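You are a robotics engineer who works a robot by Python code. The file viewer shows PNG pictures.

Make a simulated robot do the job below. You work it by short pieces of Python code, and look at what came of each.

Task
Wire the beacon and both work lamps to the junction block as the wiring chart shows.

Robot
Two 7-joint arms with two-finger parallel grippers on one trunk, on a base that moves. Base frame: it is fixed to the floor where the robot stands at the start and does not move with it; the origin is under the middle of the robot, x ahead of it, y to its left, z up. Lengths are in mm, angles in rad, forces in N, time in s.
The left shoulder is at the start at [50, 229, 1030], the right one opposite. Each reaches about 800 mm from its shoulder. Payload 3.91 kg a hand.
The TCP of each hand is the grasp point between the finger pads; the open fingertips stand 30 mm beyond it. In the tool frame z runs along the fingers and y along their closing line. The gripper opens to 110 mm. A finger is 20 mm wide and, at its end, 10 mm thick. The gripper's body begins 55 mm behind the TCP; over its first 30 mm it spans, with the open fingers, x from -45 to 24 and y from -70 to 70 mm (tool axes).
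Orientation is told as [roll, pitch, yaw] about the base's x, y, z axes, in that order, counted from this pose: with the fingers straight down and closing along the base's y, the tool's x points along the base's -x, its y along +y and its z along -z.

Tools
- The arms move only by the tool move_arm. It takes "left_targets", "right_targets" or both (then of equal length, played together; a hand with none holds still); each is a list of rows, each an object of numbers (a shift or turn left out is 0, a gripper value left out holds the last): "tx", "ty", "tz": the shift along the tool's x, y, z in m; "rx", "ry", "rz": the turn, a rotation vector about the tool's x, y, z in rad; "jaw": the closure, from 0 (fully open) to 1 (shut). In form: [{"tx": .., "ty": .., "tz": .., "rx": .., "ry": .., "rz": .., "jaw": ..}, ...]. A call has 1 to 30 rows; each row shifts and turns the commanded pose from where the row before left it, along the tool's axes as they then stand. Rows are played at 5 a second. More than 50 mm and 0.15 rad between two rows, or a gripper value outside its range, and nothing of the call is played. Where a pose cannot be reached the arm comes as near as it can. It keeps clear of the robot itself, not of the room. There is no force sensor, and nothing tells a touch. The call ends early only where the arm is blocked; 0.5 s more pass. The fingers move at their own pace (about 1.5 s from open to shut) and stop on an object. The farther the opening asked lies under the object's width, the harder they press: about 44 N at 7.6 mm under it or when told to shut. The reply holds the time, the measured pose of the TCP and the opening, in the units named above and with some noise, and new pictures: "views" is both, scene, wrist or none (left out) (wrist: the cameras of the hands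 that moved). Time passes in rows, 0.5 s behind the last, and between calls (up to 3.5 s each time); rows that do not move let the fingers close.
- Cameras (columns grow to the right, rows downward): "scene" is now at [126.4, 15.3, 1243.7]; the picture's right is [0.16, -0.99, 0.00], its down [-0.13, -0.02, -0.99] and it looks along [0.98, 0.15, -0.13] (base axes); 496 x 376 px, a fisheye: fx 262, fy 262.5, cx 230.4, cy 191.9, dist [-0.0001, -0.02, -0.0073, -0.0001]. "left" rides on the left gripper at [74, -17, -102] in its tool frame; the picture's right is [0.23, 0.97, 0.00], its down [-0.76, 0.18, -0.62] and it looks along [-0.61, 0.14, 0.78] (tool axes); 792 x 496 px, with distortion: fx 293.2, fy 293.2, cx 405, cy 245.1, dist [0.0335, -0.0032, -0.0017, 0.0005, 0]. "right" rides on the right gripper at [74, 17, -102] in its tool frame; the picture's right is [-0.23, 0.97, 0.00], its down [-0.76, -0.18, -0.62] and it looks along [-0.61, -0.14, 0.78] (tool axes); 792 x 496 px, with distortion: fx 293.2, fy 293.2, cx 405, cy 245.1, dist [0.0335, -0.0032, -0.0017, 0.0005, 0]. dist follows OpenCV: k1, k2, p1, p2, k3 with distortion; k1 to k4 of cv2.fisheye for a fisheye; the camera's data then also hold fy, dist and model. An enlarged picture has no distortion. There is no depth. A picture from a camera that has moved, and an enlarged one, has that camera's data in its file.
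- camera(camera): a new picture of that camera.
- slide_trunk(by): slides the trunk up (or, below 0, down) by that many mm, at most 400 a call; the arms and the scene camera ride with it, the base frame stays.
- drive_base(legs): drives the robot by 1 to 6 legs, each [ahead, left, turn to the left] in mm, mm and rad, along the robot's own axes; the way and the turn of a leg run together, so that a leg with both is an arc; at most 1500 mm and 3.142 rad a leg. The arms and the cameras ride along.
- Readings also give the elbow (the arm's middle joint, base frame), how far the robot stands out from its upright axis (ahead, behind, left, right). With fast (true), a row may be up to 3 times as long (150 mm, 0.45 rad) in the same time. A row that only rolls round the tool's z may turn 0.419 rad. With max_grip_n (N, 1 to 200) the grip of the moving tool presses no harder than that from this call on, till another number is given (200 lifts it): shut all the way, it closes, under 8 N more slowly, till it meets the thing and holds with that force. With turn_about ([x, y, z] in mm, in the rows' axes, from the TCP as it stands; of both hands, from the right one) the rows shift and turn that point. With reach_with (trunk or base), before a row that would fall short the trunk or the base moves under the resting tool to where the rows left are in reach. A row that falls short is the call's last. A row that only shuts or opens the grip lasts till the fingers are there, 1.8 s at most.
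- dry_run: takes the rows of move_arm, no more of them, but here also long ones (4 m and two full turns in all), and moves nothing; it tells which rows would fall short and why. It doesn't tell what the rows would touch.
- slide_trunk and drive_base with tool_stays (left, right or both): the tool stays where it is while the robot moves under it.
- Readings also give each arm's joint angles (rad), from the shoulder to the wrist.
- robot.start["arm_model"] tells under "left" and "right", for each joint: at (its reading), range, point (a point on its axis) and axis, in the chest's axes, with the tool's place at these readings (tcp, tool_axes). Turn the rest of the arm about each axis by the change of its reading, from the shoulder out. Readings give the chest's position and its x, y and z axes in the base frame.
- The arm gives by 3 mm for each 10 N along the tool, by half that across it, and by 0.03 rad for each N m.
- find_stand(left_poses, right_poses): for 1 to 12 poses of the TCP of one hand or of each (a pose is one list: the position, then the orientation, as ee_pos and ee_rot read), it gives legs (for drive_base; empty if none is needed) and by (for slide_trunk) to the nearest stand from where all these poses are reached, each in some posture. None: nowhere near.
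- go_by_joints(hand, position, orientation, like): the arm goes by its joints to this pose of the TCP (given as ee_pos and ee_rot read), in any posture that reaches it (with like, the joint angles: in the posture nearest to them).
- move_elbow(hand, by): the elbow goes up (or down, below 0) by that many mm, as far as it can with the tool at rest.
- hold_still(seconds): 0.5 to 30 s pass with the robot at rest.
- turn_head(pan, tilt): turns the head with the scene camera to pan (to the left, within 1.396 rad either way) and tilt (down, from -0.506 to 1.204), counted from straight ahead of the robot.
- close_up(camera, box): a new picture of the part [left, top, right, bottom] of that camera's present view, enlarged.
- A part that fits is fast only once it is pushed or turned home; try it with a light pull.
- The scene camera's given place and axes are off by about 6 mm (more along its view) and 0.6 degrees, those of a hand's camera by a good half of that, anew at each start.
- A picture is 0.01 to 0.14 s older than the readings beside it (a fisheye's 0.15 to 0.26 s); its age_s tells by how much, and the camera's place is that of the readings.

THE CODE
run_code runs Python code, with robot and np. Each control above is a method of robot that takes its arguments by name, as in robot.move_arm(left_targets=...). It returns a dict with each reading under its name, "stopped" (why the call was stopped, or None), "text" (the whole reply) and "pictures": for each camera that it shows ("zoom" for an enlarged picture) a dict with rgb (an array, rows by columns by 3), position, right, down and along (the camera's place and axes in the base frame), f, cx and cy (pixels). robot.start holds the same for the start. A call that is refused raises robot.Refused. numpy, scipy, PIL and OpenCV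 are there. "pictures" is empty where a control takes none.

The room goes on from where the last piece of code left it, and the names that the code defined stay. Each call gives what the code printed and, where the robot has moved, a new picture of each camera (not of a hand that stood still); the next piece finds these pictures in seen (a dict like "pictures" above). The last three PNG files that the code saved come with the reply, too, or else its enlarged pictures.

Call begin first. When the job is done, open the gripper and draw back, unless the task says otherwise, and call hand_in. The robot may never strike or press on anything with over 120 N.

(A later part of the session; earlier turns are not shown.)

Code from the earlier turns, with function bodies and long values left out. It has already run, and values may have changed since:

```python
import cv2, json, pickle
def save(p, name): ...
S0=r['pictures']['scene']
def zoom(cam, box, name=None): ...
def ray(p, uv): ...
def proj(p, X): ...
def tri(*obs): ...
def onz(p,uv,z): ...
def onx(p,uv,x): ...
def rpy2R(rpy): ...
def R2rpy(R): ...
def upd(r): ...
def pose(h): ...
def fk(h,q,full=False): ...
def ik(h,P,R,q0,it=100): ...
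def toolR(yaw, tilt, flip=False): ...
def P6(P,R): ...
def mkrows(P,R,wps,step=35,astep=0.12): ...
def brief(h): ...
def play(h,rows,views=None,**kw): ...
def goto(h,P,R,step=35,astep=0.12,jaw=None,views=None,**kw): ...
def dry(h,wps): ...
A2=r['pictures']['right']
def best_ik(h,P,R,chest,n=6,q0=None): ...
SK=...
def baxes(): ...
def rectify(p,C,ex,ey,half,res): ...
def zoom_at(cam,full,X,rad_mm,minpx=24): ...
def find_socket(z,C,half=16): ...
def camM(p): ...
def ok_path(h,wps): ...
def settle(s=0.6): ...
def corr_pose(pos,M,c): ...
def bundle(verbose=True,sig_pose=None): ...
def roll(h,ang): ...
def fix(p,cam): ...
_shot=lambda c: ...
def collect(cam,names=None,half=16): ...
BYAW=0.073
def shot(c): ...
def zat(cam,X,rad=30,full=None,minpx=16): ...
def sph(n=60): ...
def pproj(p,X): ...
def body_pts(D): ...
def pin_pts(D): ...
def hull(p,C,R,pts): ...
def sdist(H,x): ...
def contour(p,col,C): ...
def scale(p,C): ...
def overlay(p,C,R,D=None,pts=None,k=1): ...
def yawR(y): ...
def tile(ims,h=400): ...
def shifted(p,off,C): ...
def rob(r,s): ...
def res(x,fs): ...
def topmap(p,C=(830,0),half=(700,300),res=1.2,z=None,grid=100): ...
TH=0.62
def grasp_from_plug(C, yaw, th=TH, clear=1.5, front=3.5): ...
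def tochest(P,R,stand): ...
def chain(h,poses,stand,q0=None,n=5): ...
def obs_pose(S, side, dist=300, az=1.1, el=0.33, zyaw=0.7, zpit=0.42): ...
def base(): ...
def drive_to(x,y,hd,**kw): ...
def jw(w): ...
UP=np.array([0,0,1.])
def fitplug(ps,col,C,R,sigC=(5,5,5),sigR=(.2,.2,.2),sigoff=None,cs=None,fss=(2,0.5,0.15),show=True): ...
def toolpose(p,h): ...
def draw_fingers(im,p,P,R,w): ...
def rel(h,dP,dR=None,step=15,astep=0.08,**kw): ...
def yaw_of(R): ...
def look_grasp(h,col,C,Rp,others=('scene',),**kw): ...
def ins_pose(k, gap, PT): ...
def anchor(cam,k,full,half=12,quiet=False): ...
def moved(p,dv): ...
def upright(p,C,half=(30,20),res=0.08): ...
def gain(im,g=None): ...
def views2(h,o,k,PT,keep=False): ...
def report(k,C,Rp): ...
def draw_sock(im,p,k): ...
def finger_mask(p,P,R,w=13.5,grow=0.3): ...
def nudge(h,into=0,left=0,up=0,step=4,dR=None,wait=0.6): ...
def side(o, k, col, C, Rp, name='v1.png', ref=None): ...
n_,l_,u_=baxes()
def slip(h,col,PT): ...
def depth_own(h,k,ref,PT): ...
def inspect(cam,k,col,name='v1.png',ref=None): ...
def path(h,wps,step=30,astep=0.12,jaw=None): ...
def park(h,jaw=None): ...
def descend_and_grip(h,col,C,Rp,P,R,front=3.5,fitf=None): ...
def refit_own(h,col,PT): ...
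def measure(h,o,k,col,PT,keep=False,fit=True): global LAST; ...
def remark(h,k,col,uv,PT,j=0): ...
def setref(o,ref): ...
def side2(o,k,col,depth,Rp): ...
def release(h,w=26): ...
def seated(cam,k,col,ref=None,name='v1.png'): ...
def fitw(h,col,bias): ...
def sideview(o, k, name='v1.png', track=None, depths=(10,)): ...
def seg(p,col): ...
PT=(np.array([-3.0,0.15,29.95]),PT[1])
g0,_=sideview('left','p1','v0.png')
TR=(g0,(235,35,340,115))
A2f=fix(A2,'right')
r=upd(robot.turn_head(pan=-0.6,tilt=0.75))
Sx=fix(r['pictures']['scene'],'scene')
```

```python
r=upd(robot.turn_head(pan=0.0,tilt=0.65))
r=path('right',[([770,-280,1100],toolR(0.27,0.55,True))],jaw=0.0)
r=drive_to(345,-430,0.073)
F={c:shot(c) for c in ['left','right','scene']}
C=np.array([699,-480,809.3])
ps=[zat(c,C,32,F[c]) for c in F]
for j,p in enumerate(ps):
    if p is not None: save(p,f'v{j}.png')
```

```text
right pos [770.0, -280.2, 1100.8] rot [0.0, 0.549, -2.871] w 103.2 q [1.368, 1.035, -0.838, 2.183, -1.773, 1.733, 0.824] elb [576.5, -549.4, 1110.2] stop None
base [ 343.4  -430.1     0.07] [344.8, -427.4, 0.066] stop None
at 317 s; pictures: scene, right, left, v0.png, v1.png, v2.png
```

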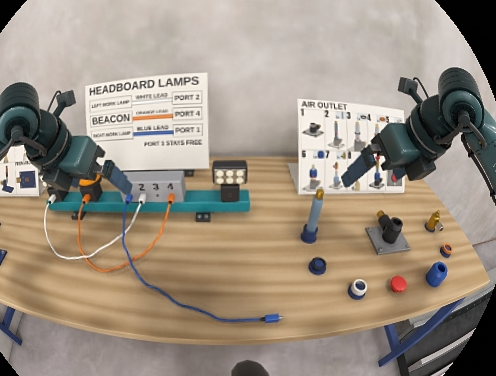

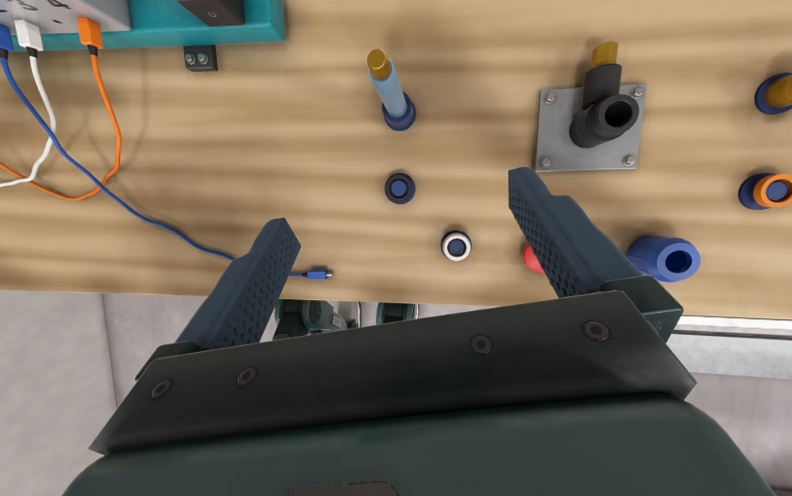

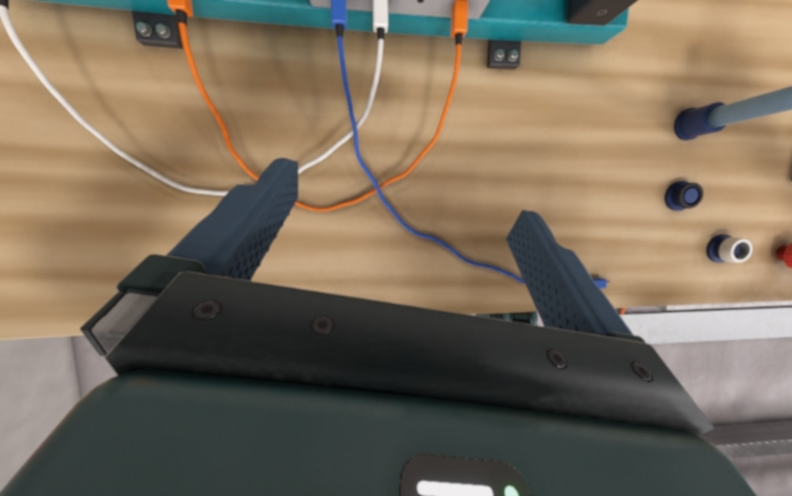

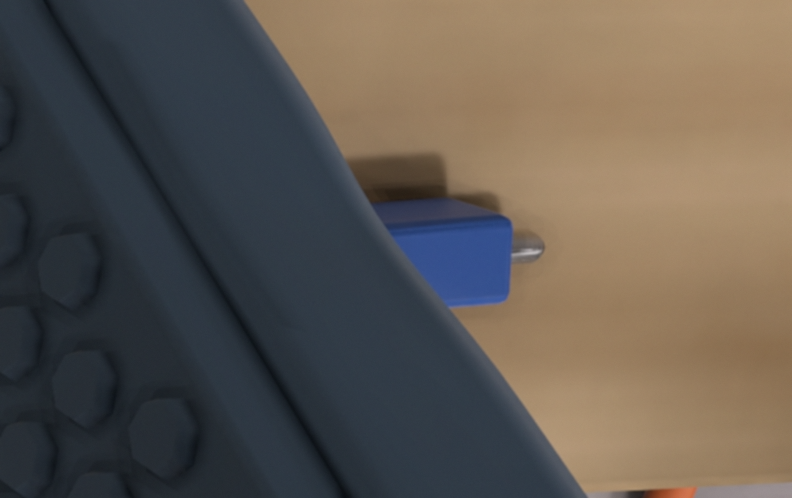

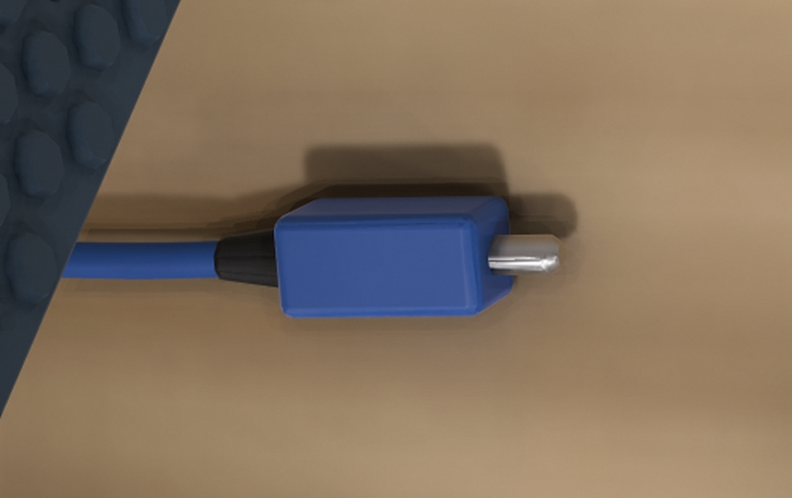

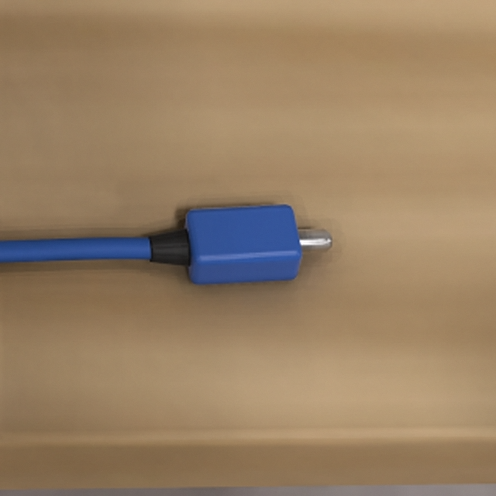

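```python
print('post top',tri((F['scene'],(319,190)),(F['right'],(377,60))))
C,Rp=fitplug(ps[1:],'blue',C,yawR(-1.45),sigC=(5,5,.5),sigR=(.03,.03,.2),sigoff=[1,2],show=False)
G=grasp_from_plug(C,yaw_of(Rp));print(G[0])
r=path('left',[(G[0]+[0,80,150],toolR(-1.0,TH,True)),(G[0]+UP*90,G[1])],jaw=jw(28))
r=path('left',[(G[0]+UP*40,G[1])],step=15);settle()
C,Rp,P,R=fitw('left','blue',-2.3)(C,Rp)
print('to go',grasp_from_plug(C,yaw_of(Rp))[0]-P)
```

```text
post top (array([ 934.49, -585.17,  954.02]), [2.47, 2.47])
plug [ 698.53 -479.31  809.1 ] rpy [0.055, -0.008, -1.459] offs [ 0.03  0.56 -0.16  0.88]
[ 696.85 -464.34  833.83]
left pos [695.1, -465.4, 922.8] rot [0.001, 0.622, 1.683] w 28.6 q [1.203, 0.452, -1.389, 2.059, -1.871, 1.114, 0.024] elb [637.5, -61.2, 1032.9] stop None
left pos [697.8, -463.5, 874.5] rot [-0.001, 0.622, 1.685] w 28.6 q [1.114, 0.463, -1.45, 2.009, -1.96, 1.038, -0.03] elb [624.2, -57.0, 1010.8] stop None
plug [ 699.64 -479.26  806.7 ] rpy [0.042, -0.01, -1.458] offs [0. 0.]
tcp(cam) [ 698.86 -463.8   874.3 ] plug in tool [-26.87   0.91  63.92] offset world [  0.78 -15.46 -67.59]
to go [ -0.68  -0.29 -40.67]
at 322 s; pictures: scene, left, v0.png
```

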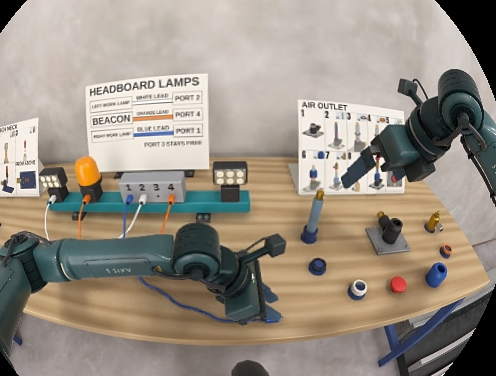

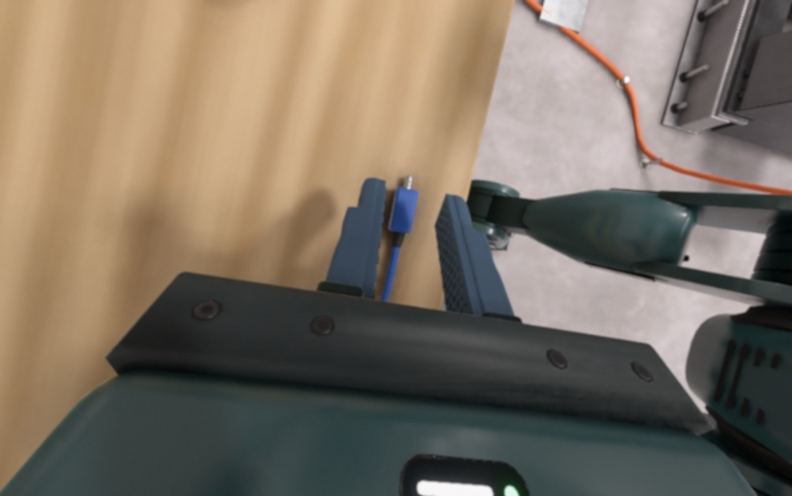

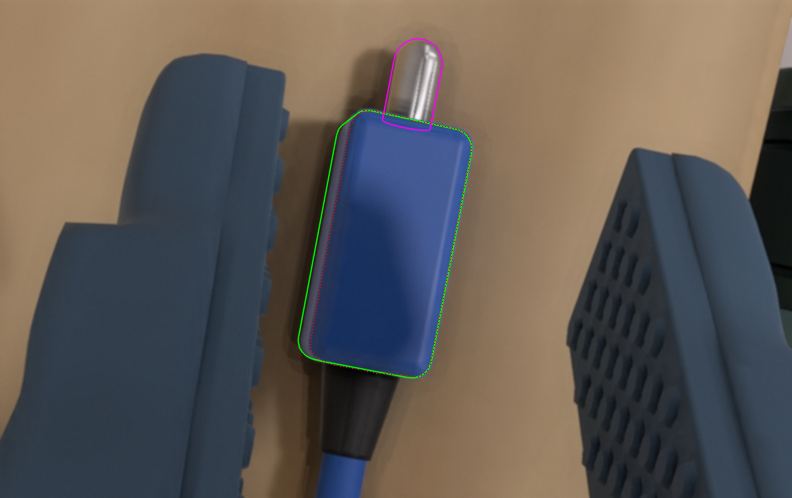

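```python
PT=descend_and_grip('left','blue',C,Rp,P,R,fitf=fitw('left','blue',-2.2));print(PT[0])
PT=refit_own('left','blue',PT)
```

```text
left pos [697.2, -464.0, 837.1] rot [0.001, 0.612, 1.685] w 28.6 q [1.052, 0.456, -1.492, 1.96, -2.025, 0.99, -0.061] elb [618.1, -61.8, 991.9] stop None
plug [ 698.41 -480.73  806.61] rpy [0.03, -0.014, -1.461] offs [ 0. -0.]
tcp(cam) [ 696.84 -465.52  837.75] plug in tool [-5.35  0.24 34.27] offset world [  1.57 -15.21 -31.14]
to go [ 0.18 -0.02 -4.22]
plug [ 697.91 -480.61  805.59] rpy [0.018, -0.017, -1.46] offs [0. 0.]
tcp(cam) [ 696.42 -465.39  832.3 ] plug in tool [-2.88  0.24 30.64] offset world [  1.49 -15.22 -26.71]
left pos [697.2, -464.4, 834.2] rot [-0.001, 0.612, 1.685] w 12.5 q [1.045, 0.456, -1.496, 1.955, -2.03, 0.983, -0.065] elb [618.4, -62.8, 992.6] stop None
left pos [698.8, -463.4, 857.9] rot [-0.001, 0.612, 1.685] w 12.5 q [1.086, 0.457, -1.464, 1.99, -1.99, 1.026, -0.042] elb [620.8, -63.1, 1000.3] stop None
[-1.52 -0.   28.29]
plug [ 700.33 -478.15  834.05] rpy [-0.0, 0.008, -1.458] offs [-0. -0.]
plug in tool [-1.75 -0.78 28.15]
at 328 s; pictures: scene, left, v0.png, v1.png
```

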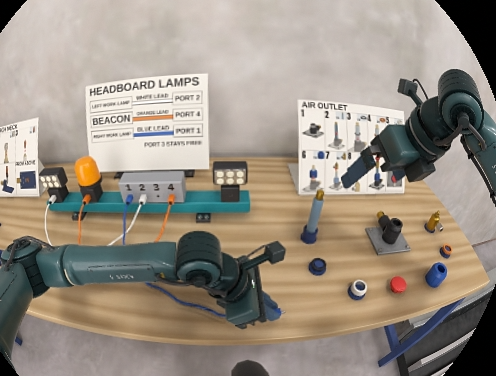

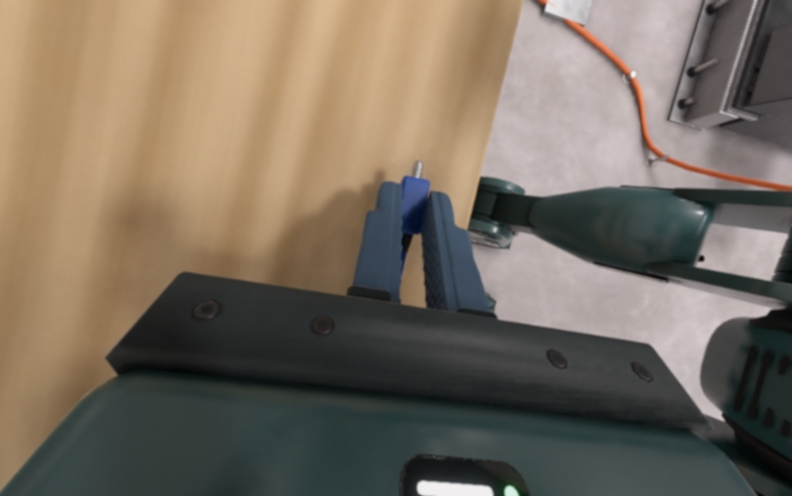

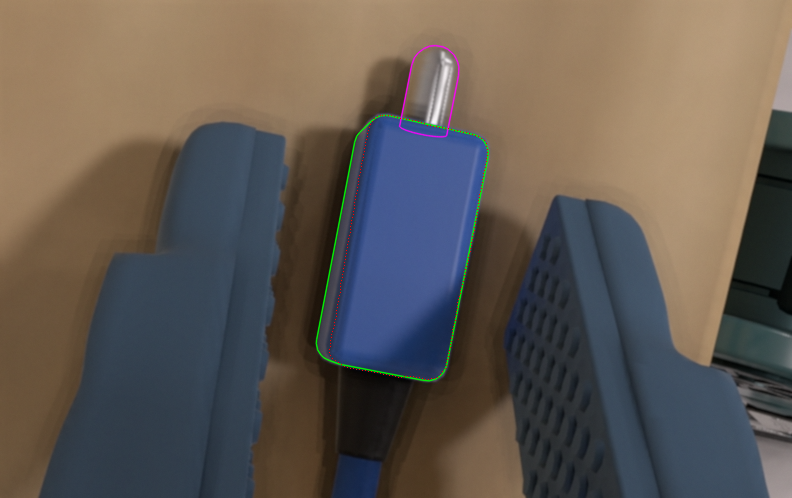

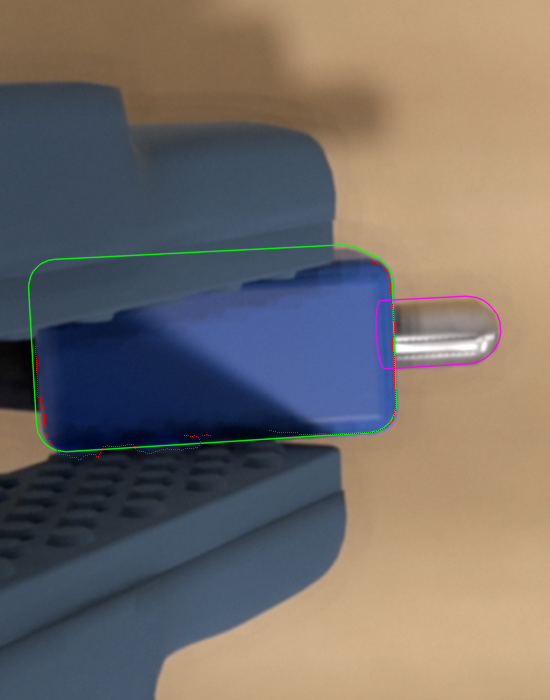

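```python
PT=(np.array([-2.3,-0.35,29.4]),toolR(0,0.615,True).T)
I=ins_pose('lampR',25,PT)
r=path('left',[([710,-455,900],toolR(-1.38,TH,True)),([800,-435,910],toolR(-0.9,TH,True)),([890,-395,905],toolR(-0.3,TH,True)),I],step=15,astep=0.08)
O=obs_pose(SK['lampR'],-1,dist=325,az=1.06,el=0.53);print(O[0])
r=path('right',[([830,-560,1100],O[1]),(O[0]+[-25,-5,45],O[1]),O],step=25);settle()
e,C,Rp,PT1=measure('left','right','lampR','blue',PT,fit=False)
```

```text
left pos [942.9, -382.4, 902.8] rot [0.008, 0.617, -3.064] w 12.5 q [1.216, 0.176, -1.302, 1.354, -2.508, 1.401, 1.126] elb [668.1, -139.6, 1030.3] stop None
[ 908.58 -507.85 1014.09]
right pos [909.9, -507.1, 1013.4] rot [-1.152, 0.0, 2.346] w 110.0 q [0.852, 0.777, -0.784, 1.937, -2.203, 0.808, 1.805] elb [608.2, -847.9, 990.3] stop None
  left lampR score 0.91 r 3.28 rms 0.05 seen-known [ 0.05 -0.68 -1.95]
  right lampR score 0.89 r 3.26 rms 0.04 seen-known [-0.    0.01  0.6 ]
by own camera and grip:
TIP: into -25.72 left -1.80 up 0.65 | roll -0.004 pitch(down) -0.002 yaw -0.002
at 338 s; pictures: scene, right, left, v0.png, v1.png
```

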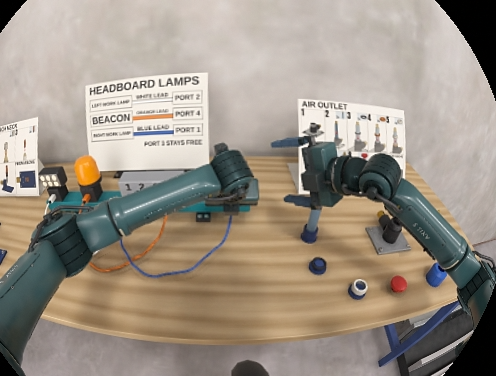

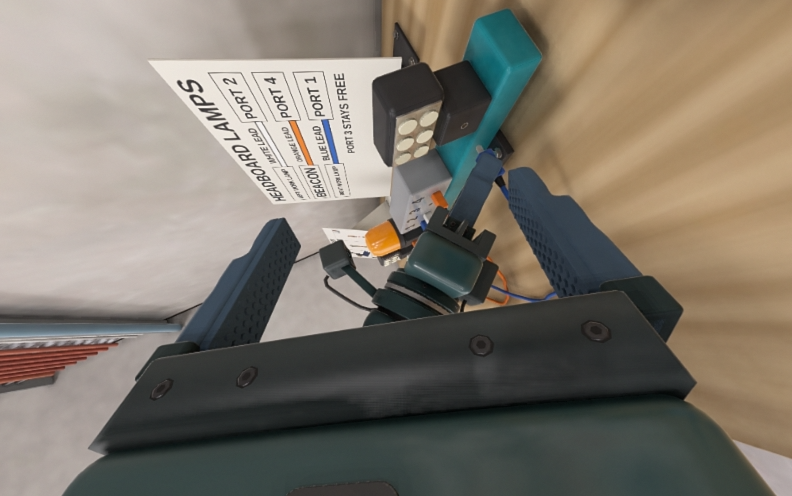

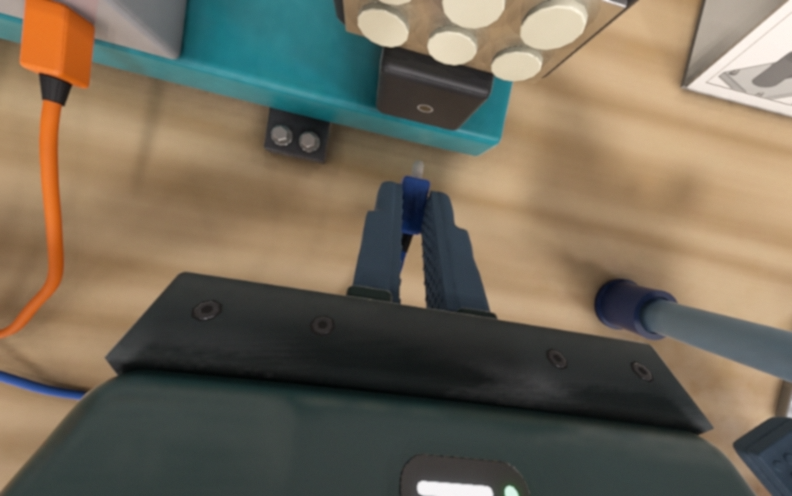

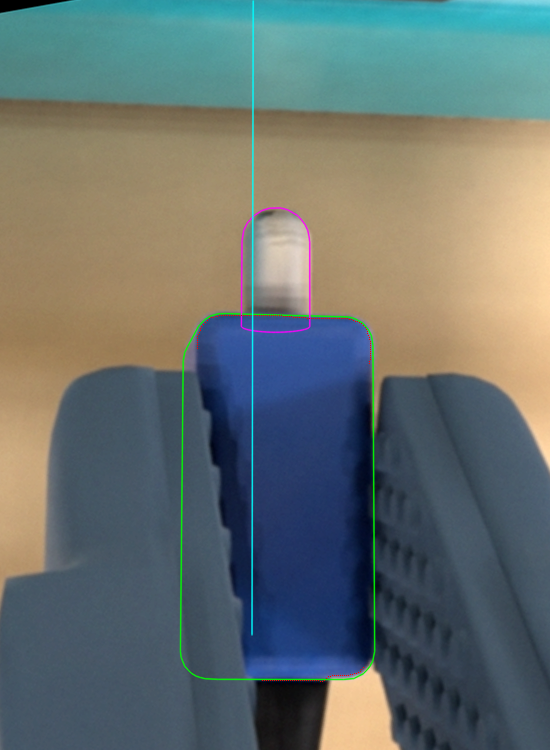

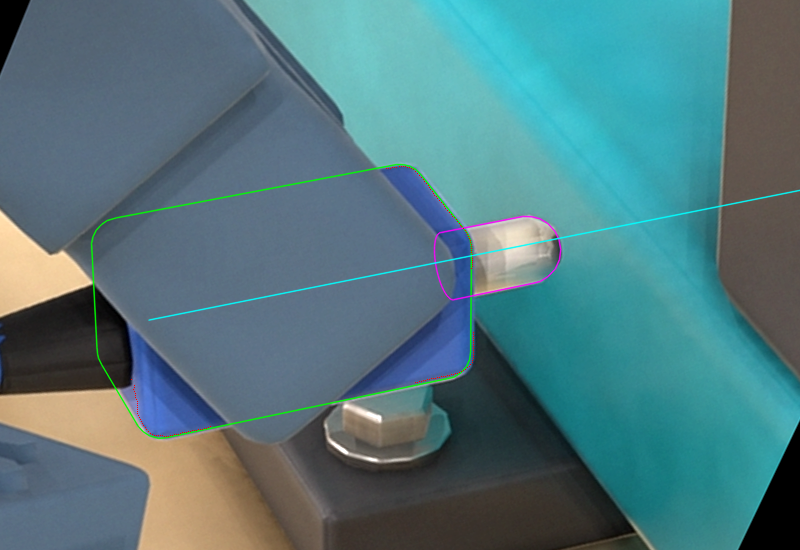

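```python
r=nudge('left',20.7,1.8,-0.6);brief('left')
e,C,Rp,PT1=measure('left','right','lampR','blue',PT,fit=True)
```

```text
left pos [963.7, -380.5, 901.4] rot [0.008, 0.617, -3.066] w 12.5 q [1.234, 0.147, -1.293, 1.253, -2.492, 1.353, 1.073] elb [666.3, -156.1, 1035.3] stop None
  left lampR score 0.75 r 3.26 rms 0.06 seen-known [ 0.11 -1.52 -0.97]
  right lampR score 0.80 r 3.26 rms 0.04 seen-known [ 0.01 -0.14  0.75]
by own camera and grip:
TIP: into -5.14 left -0.04 up 0.50 | roll -0.007 pitch(down) -0.003 yaw -0.002
plug [ 978.67 -378.87  876.1 ] rpy [-0.008, -0.003, 0.071] offs [-0.  0.  0. -0.]
TIP: into -5.21 left -0.08 up 0.31 | roll -0.008 pitch(down) -0.003 yaw -0.002
plug in tool [-2.47 -0.3  29.52]
at 340 s; pictures: scene, left, v0.png, v1.png
```

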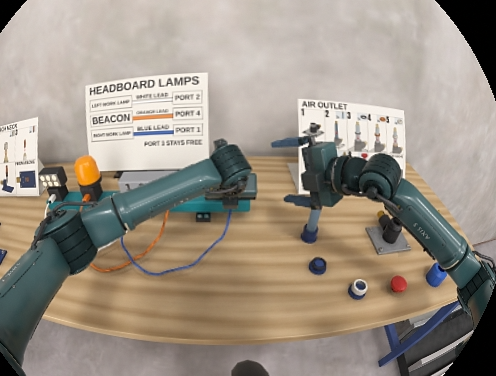

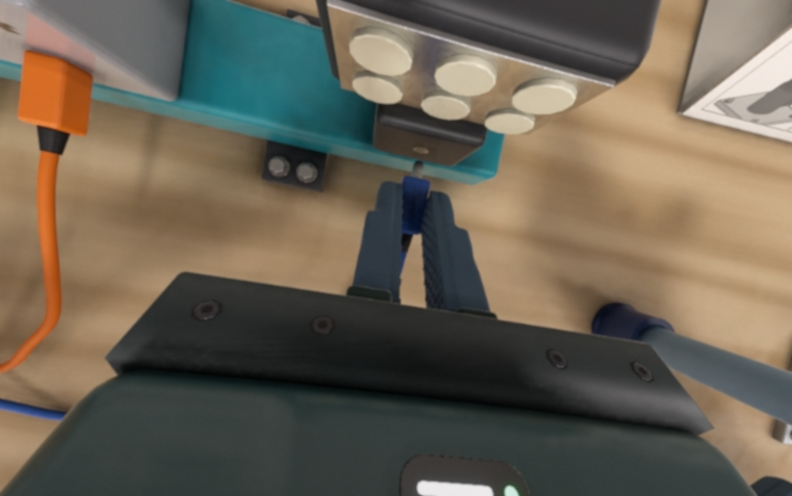

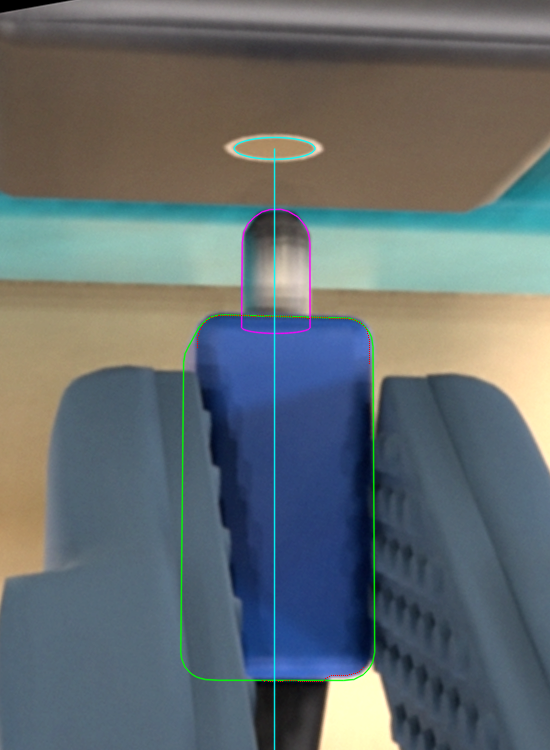

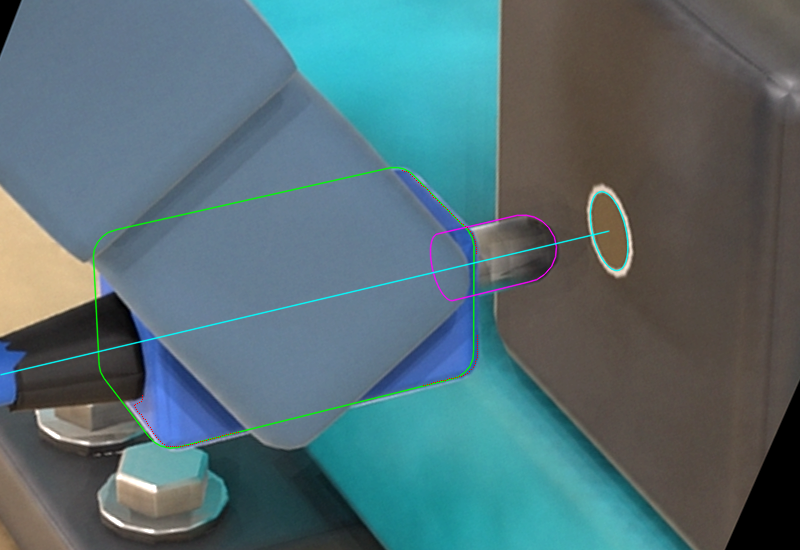

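```python
g0,_=sideview('right','lampR','v0.png')
r=nudge('left',6.2,0.1,-0.25,step=1.5,wait=0)
r=nudge('left',5,0,-0.5,step=1.5);brief('left')
g,p=sideview('right','lampR','v1.png',depths=(4,))
```

```text
left pos [971.6, -378.9, 901.3] rot [0.005, 0.614, -3.067] w 12.5 q [1.244, 0.126, -1.29, 1.192, -2.482, 1.33, 1.044] elb [674.4, -157.8, 1039.0] stop None
at 343 s; pictures: scene, left, v0.png, v1.png
```

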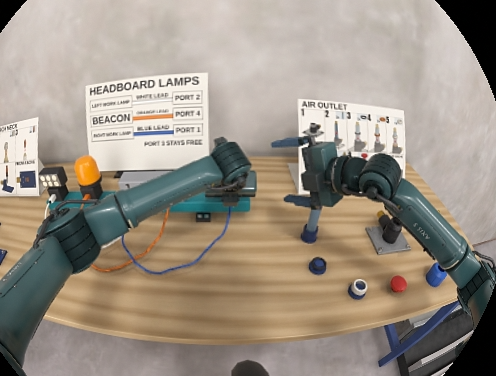

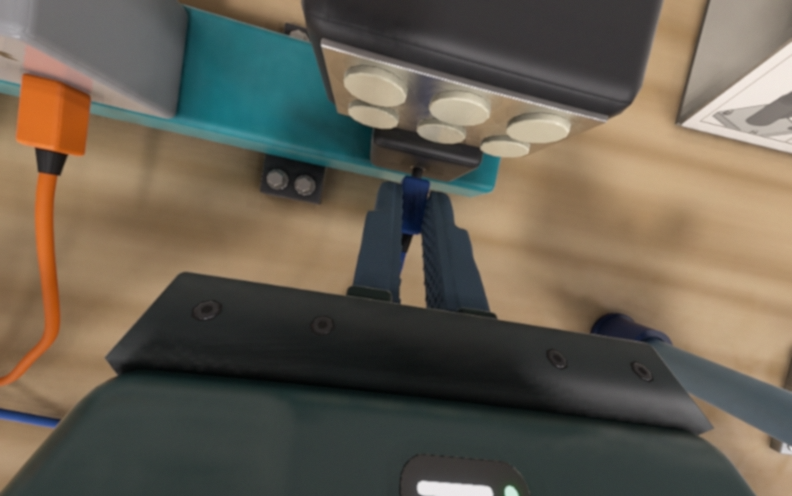

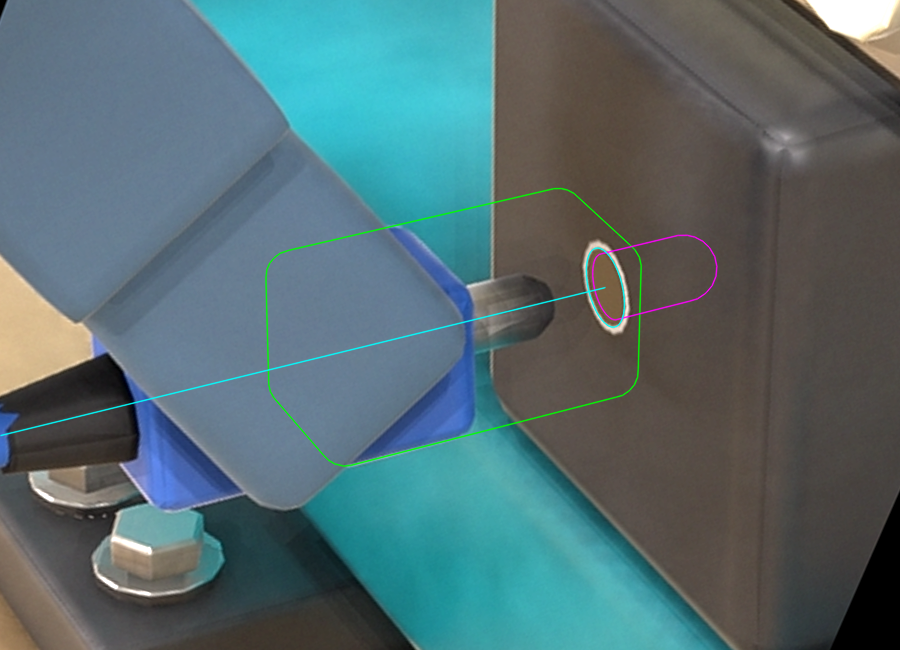

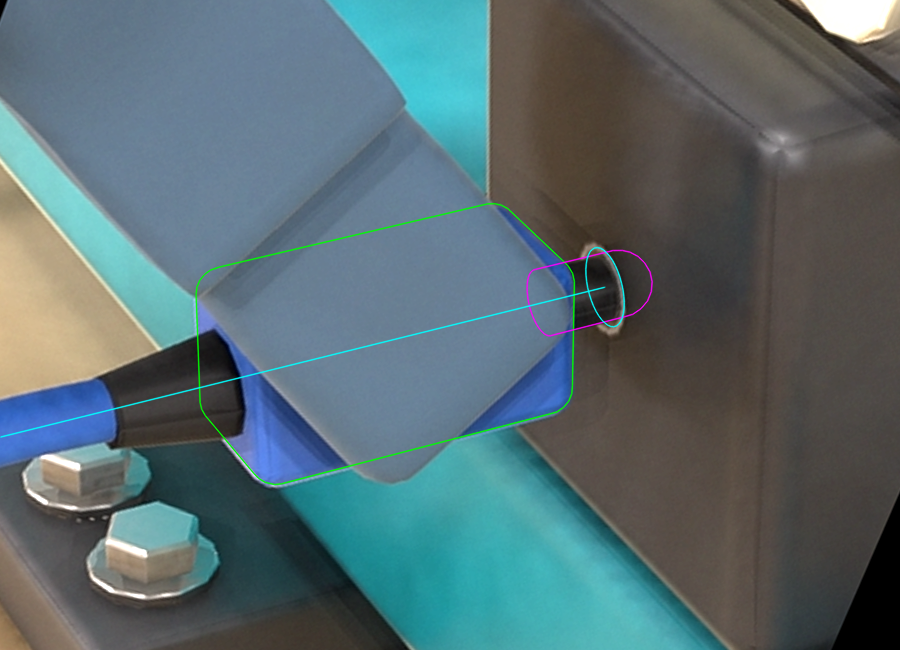

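```python
TR=(g0,(720,35,865,200))
r=nudge('left',9,0,-1.3,step=1.5);brief('left')
g,p=sideview('right','lampR','v0.png',track=TR)
r=nudge('left',1.5,0,-0.2,step=1.5);brief('left')
g,p=sideview('right','lampR','v1.png',track=TR)
```

```text
left pos [979.8, -378.7, 900.8] rot [0.005, 0.612, -3.066] w 12.5 q [1.251, 0.11, -1.288, 1.148, -2.473, 1.316, 1.025] elb [675.5, -160.7, 1042.0] stop None
sway px 9 13 match 0.85
left pos [979.9, -378.7, 900.9] rot [0.003, 0.607, -3.066] w 12.5 q [1.251, 0.108, -1.286, 1.143, -2.47, 1.318, 1.021] elb [670.9, -163.7, 1037.2] stop None
sway px 10 13 match 0.84
at 346 s; pictures: scene, left, v0.png, v1.png
```

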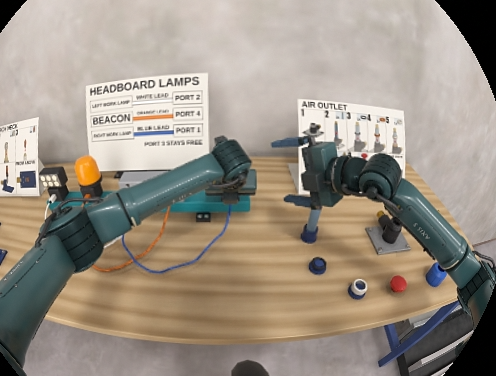

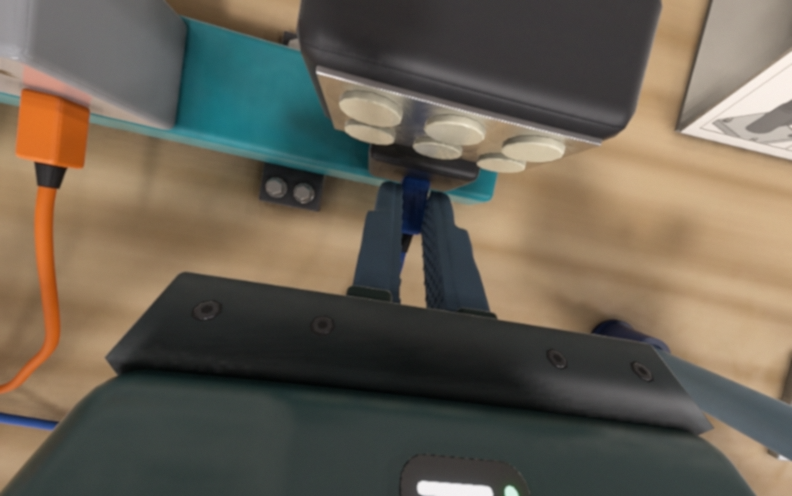

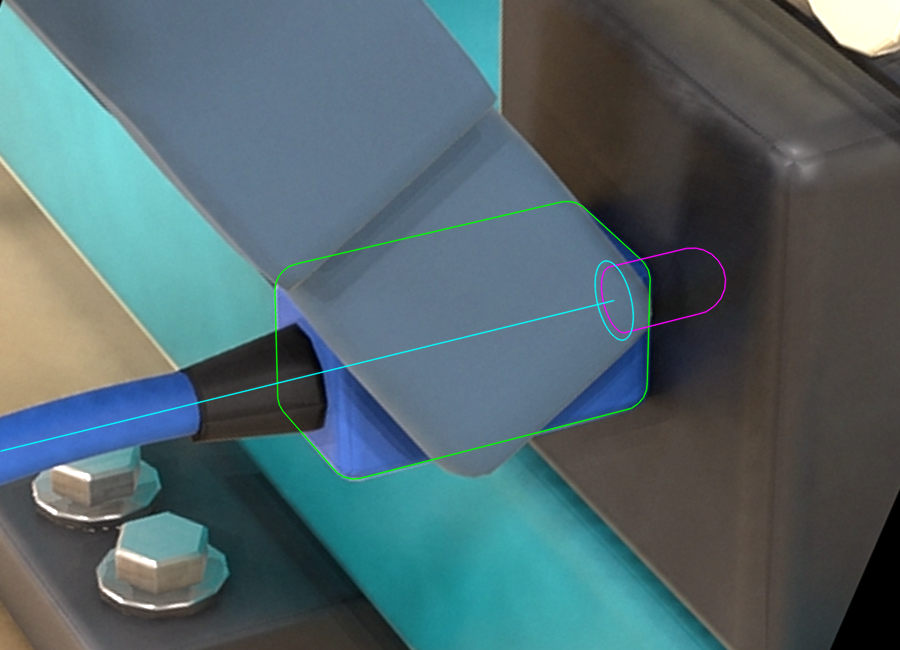

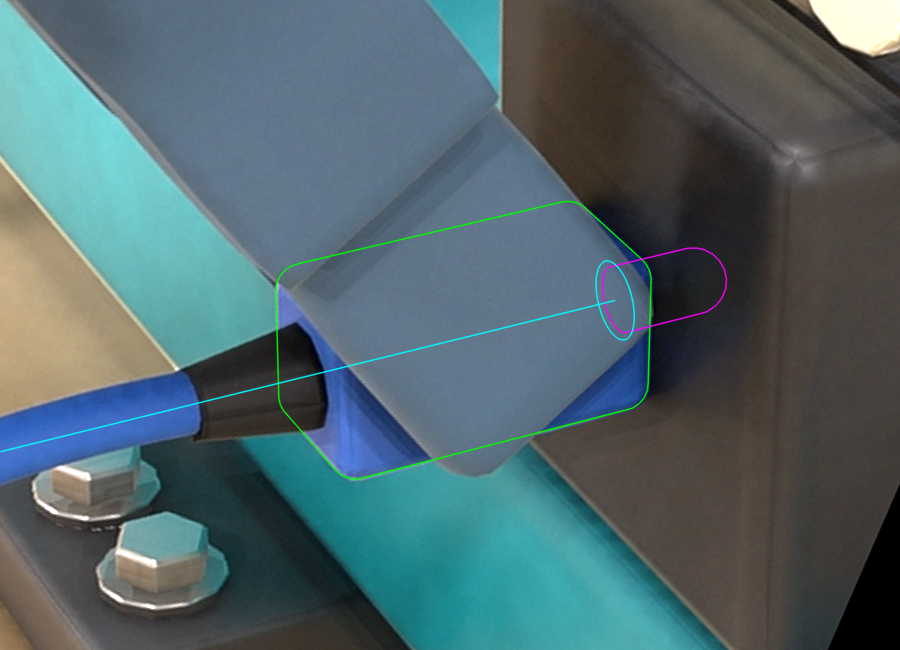

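```python
r=nudge('left',-6,0,1.8,step=2,wait=0)
r=nudge('left',-2.3,0,0.3,step=2);brief('left')
g,p=sideview('right','lampR','v0.png',track=TR)
release('left')
g,p=sideview('right','lampR','v1.png',track=TR)
r=path('right',[(O[0]+[-25,-5,50],O[1]),([830,-560,1100],O[1]),([790,-620,1100],toolR(0.27,0.55,True))],step=25)
r=park('left',jaw=0.0)
save(topmap(shot('scene'),C=(830,-200)),'v2.png')
```

```text
left pos [979.5, -378.5, 900.5] rot [0.007, 0.618, -3.067] w 12.5 q [1.248, 0.12, -1.29, 1.171, -2.484, 1.314, 1.035] elb [670.1, -158.2, 1039.7] stop None
sway px 8 -4 match 0.87
left pos [979.4, -378.5, 900.4] rot [0.007, 0.618, -3.067] w 25.7 q [1.246, 0.12, -1.29, 1.169, -2.484, 1.314, 1.035] elb [670.1, -158.2, 1039.7] stop None
left pos [892.0, -384.7, 991.3] rot [0.008, 0.62, -3.068] w 25.7 q [1.325, 0.23, -1.222, 1.623, -2.405, 1.662, 1.197] elb [672.1, -124.6, 1062.2] stop None
sway px 7 -3 match 0.83
right pos [790.0, -620.1, 1100.0] rot [-0.001, 0.555, -2.873] w 110.0 q [1.384, 0.991, -0.85, 2.201, -1.782, 1.756, 0.876] elb [610.9, -894.2, 1111.0] stop None
left pos [777.2, -165.6, 1075.7] rot [-0.001, 0.549, 3.009] w 109.6 q [1.388, 1.059, -0.974, 2.168, -1.82, 1.62, 0.813] elb [523.5, 75.3, 1114.5] stop None
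at 360 s; pictures: scene, right, left, v0.png, v1.png, v2.png
```

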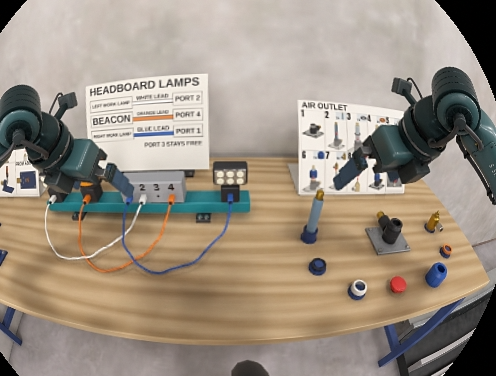

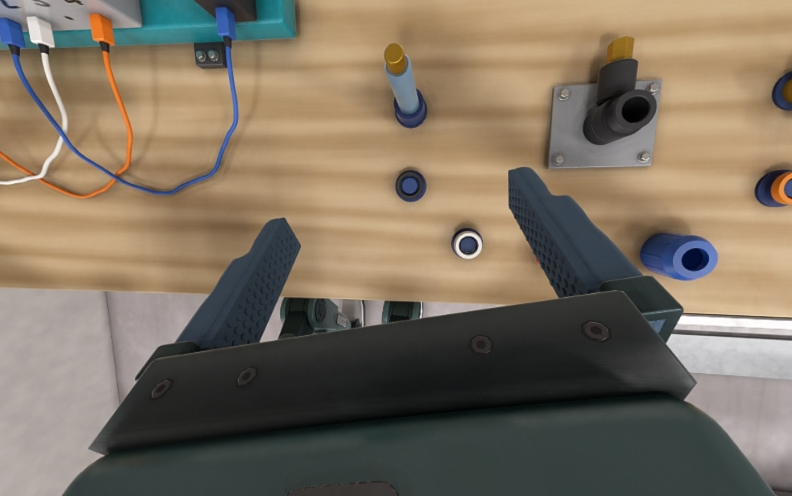

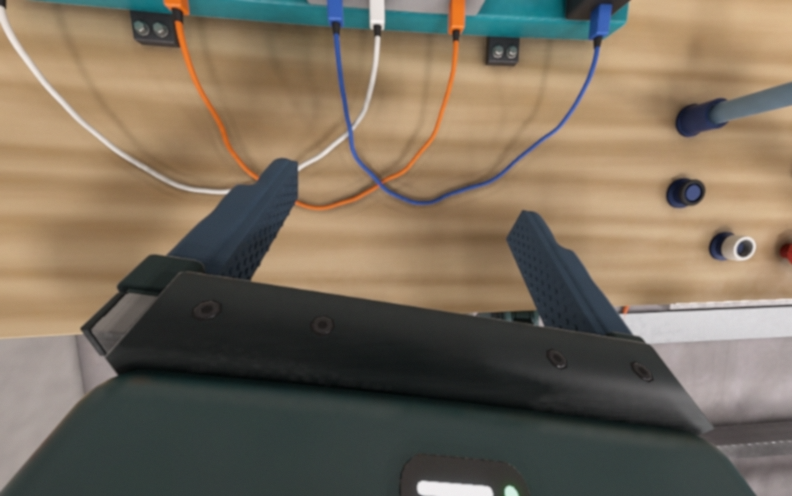

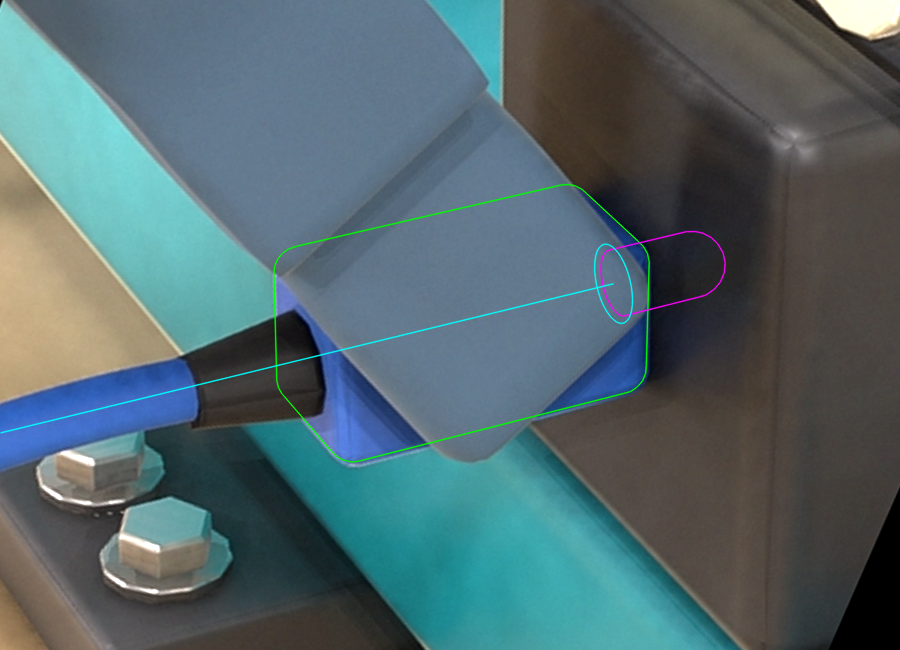

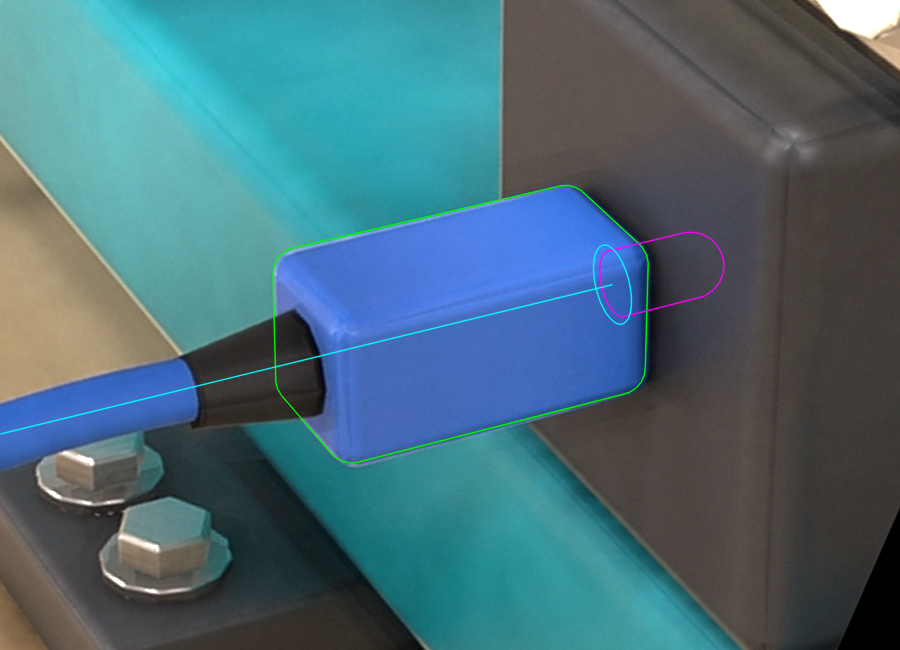

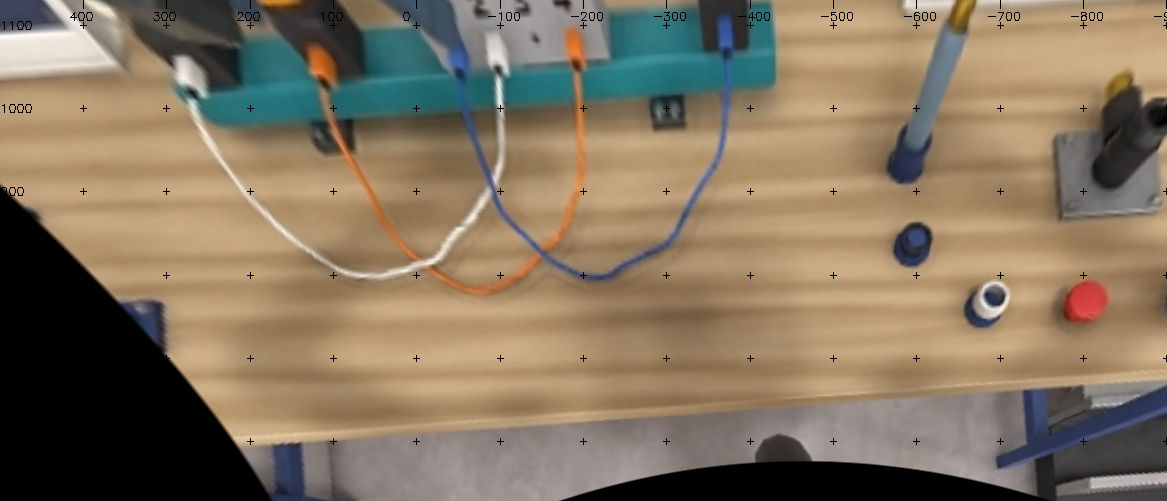

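```python
r=drive_to(325,-150,0.073)
r=path('left',[([850,60,1060],toolR(0.073,0.75,True))])
r=path('right',[([870,-280,1050],toolR(0.073,0.75,True))]);settle(3.0)
ims=[]
for cam,ks in (('left',['lampL','beacon','p1']),('right',['p2','p4','lampR'])):
    full=shot(cam);a=anchor(cam,'p3',full);a=np.zeros(3) if a is None else a
    for k in ks:
        mid=SK[k]-n_*12
        z=zat(cam,mid-a,36,full)
        if z is None: ims.append(np.zeros((400,360,3),np.uint8));continue
        p=upright(moved(z,a),mid,(22.5,25),res=0.125)
        im=overlay(dict(p,rgb=gain(p['rgb'])),SK[k]-n_*13.8,yawR(BYAW));cv2.putText(im,k,(5,20),0,0.7,(255,255,0),2);ims.append(im)
save(np.vstack([np.hstack(ims[:3]),np.hstack(ims[3:])]),'v0.png')
```

```text
base [ 324.6  -150.7     0.07] [325.1, -148.9, 0.073] stop None
left pos [852.6, 59.8, 1060.8] rot [0.0, 0.748, -3.069] w 109.6 q [1.379, 0.74, -1.115, 1.962, -2.262, 1.583, 1.054] elb [579.2, 294.9, 1096.2] stop None
right pos [869.6, -279.1, 1050.8] rot [-0.001, 0.754, -3.07] w 110.0 q [1.321, 0.74, -1.082, 1.998, -2.306, 1.602, 1.065] elb [639.9, -554.2, 1081.3] stop None
  left p3 score 0.88 r 3.22 rms 0.05 seen-known [ 0.01 -0.15  1.17]
  right p3 score 0.91 r 3.25 rms 0.04 seen-known [ 0.05 -0.67  1.69]
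at 369 s; pictures: scene, right, left, v0.png
```

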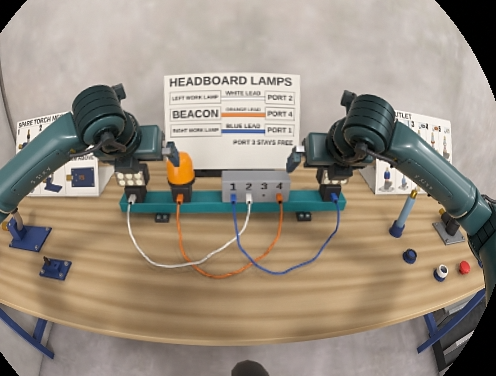

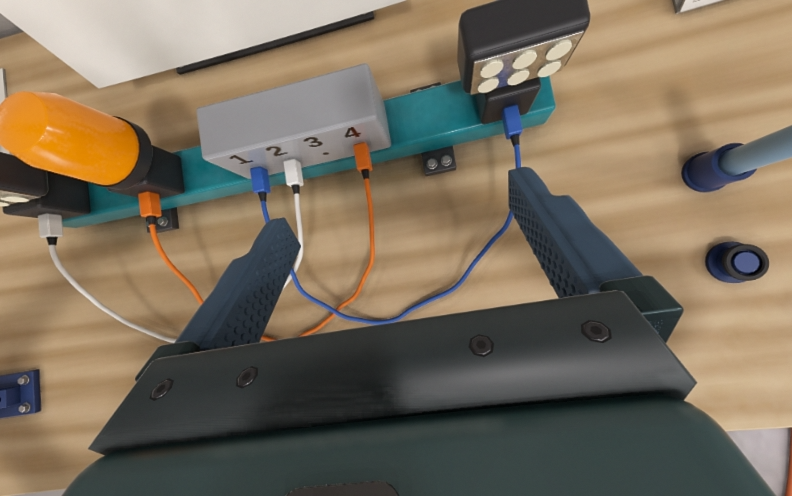

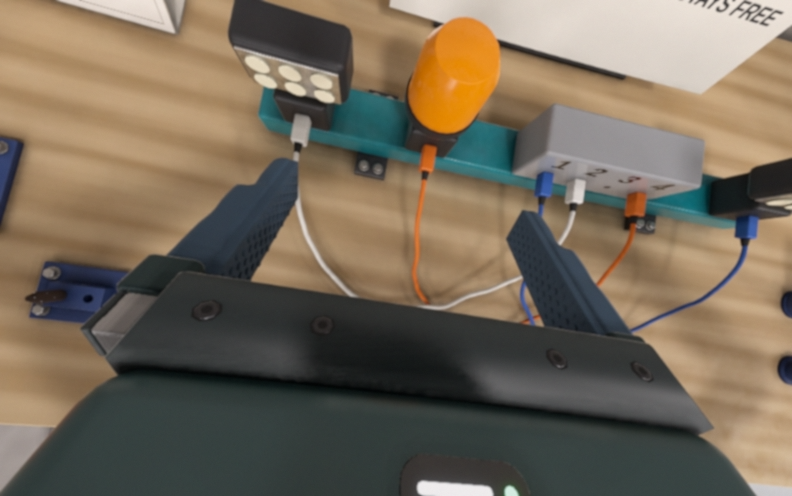

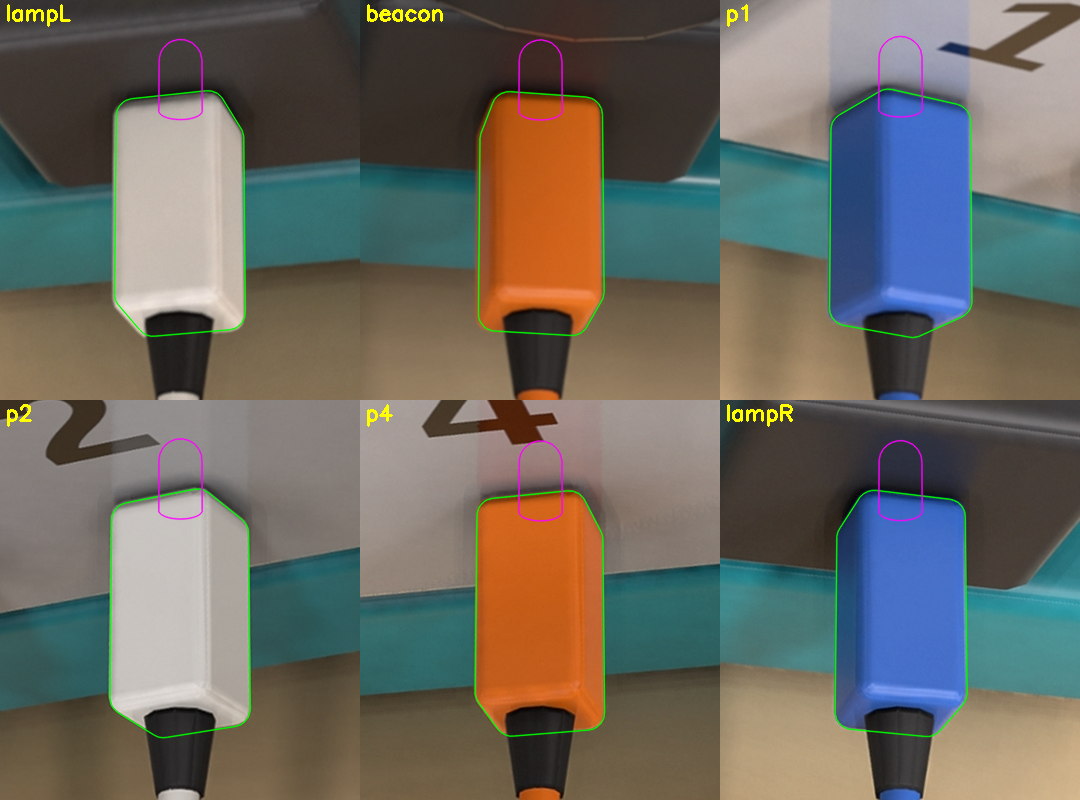

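```python
r=park('left');r=park('right')
r=drive_to(60,-60,0.0)
r=upd(robot.turn_head(pan=0.0,tilt=0.45));settle(1.0)
brief('left');brief('right')
full=shot('scene');c=proj(full,[980,-100,900])
p=zoom('scene',[c[0]-100,c[1]-85,c[0]+100,c[1]+85])
save(p,'v0.png');save(np.vstack([S0['rgb'],full['rgb']]),'v1.png')
```

```text
left pos [754.5, 117.2, 1075.4] rot [-0.001, 0.549, 3.015] w 109.6 q [1.367, 1.058, -0.948, 2.173, -1.826, 1.63, 0.815] elb [505.5, 354.5, 1110.9] stop None
right pos [791.3, -350.0, 1076.4] rot [0.0, 0.548, -2.868] w 110.0 q [1.332, 1.038, -0.901, 2.164, -1.836, 1.66, 0.806] elb [578.4, -623.9, 1103.9] stop None
base [ 59.1 -59.7   0. ] [60.3, -59.3, 0.001] stop None
left pos [507.3, 176.1, 1074.6] rot [-0.001, 0.547, 2.947] w 109.6 q [1.368, 1.056, -0.949, 2.171, -1.824, 1.634, 0.817] elb [271.1, 430.9, 1111.8] stop None
right pos [511.9, -293.4, 1076.6] rot [-0.001, 0.548, -2.944] w 110.0 q [1.332, 1.037, -0.901, 2.162, -1.838, 1.662, 0.808] elb [282.0, -548.9, 1104.8] stop None
at 376 s; pictures: scene, right, left, v0.png, v1.png
```

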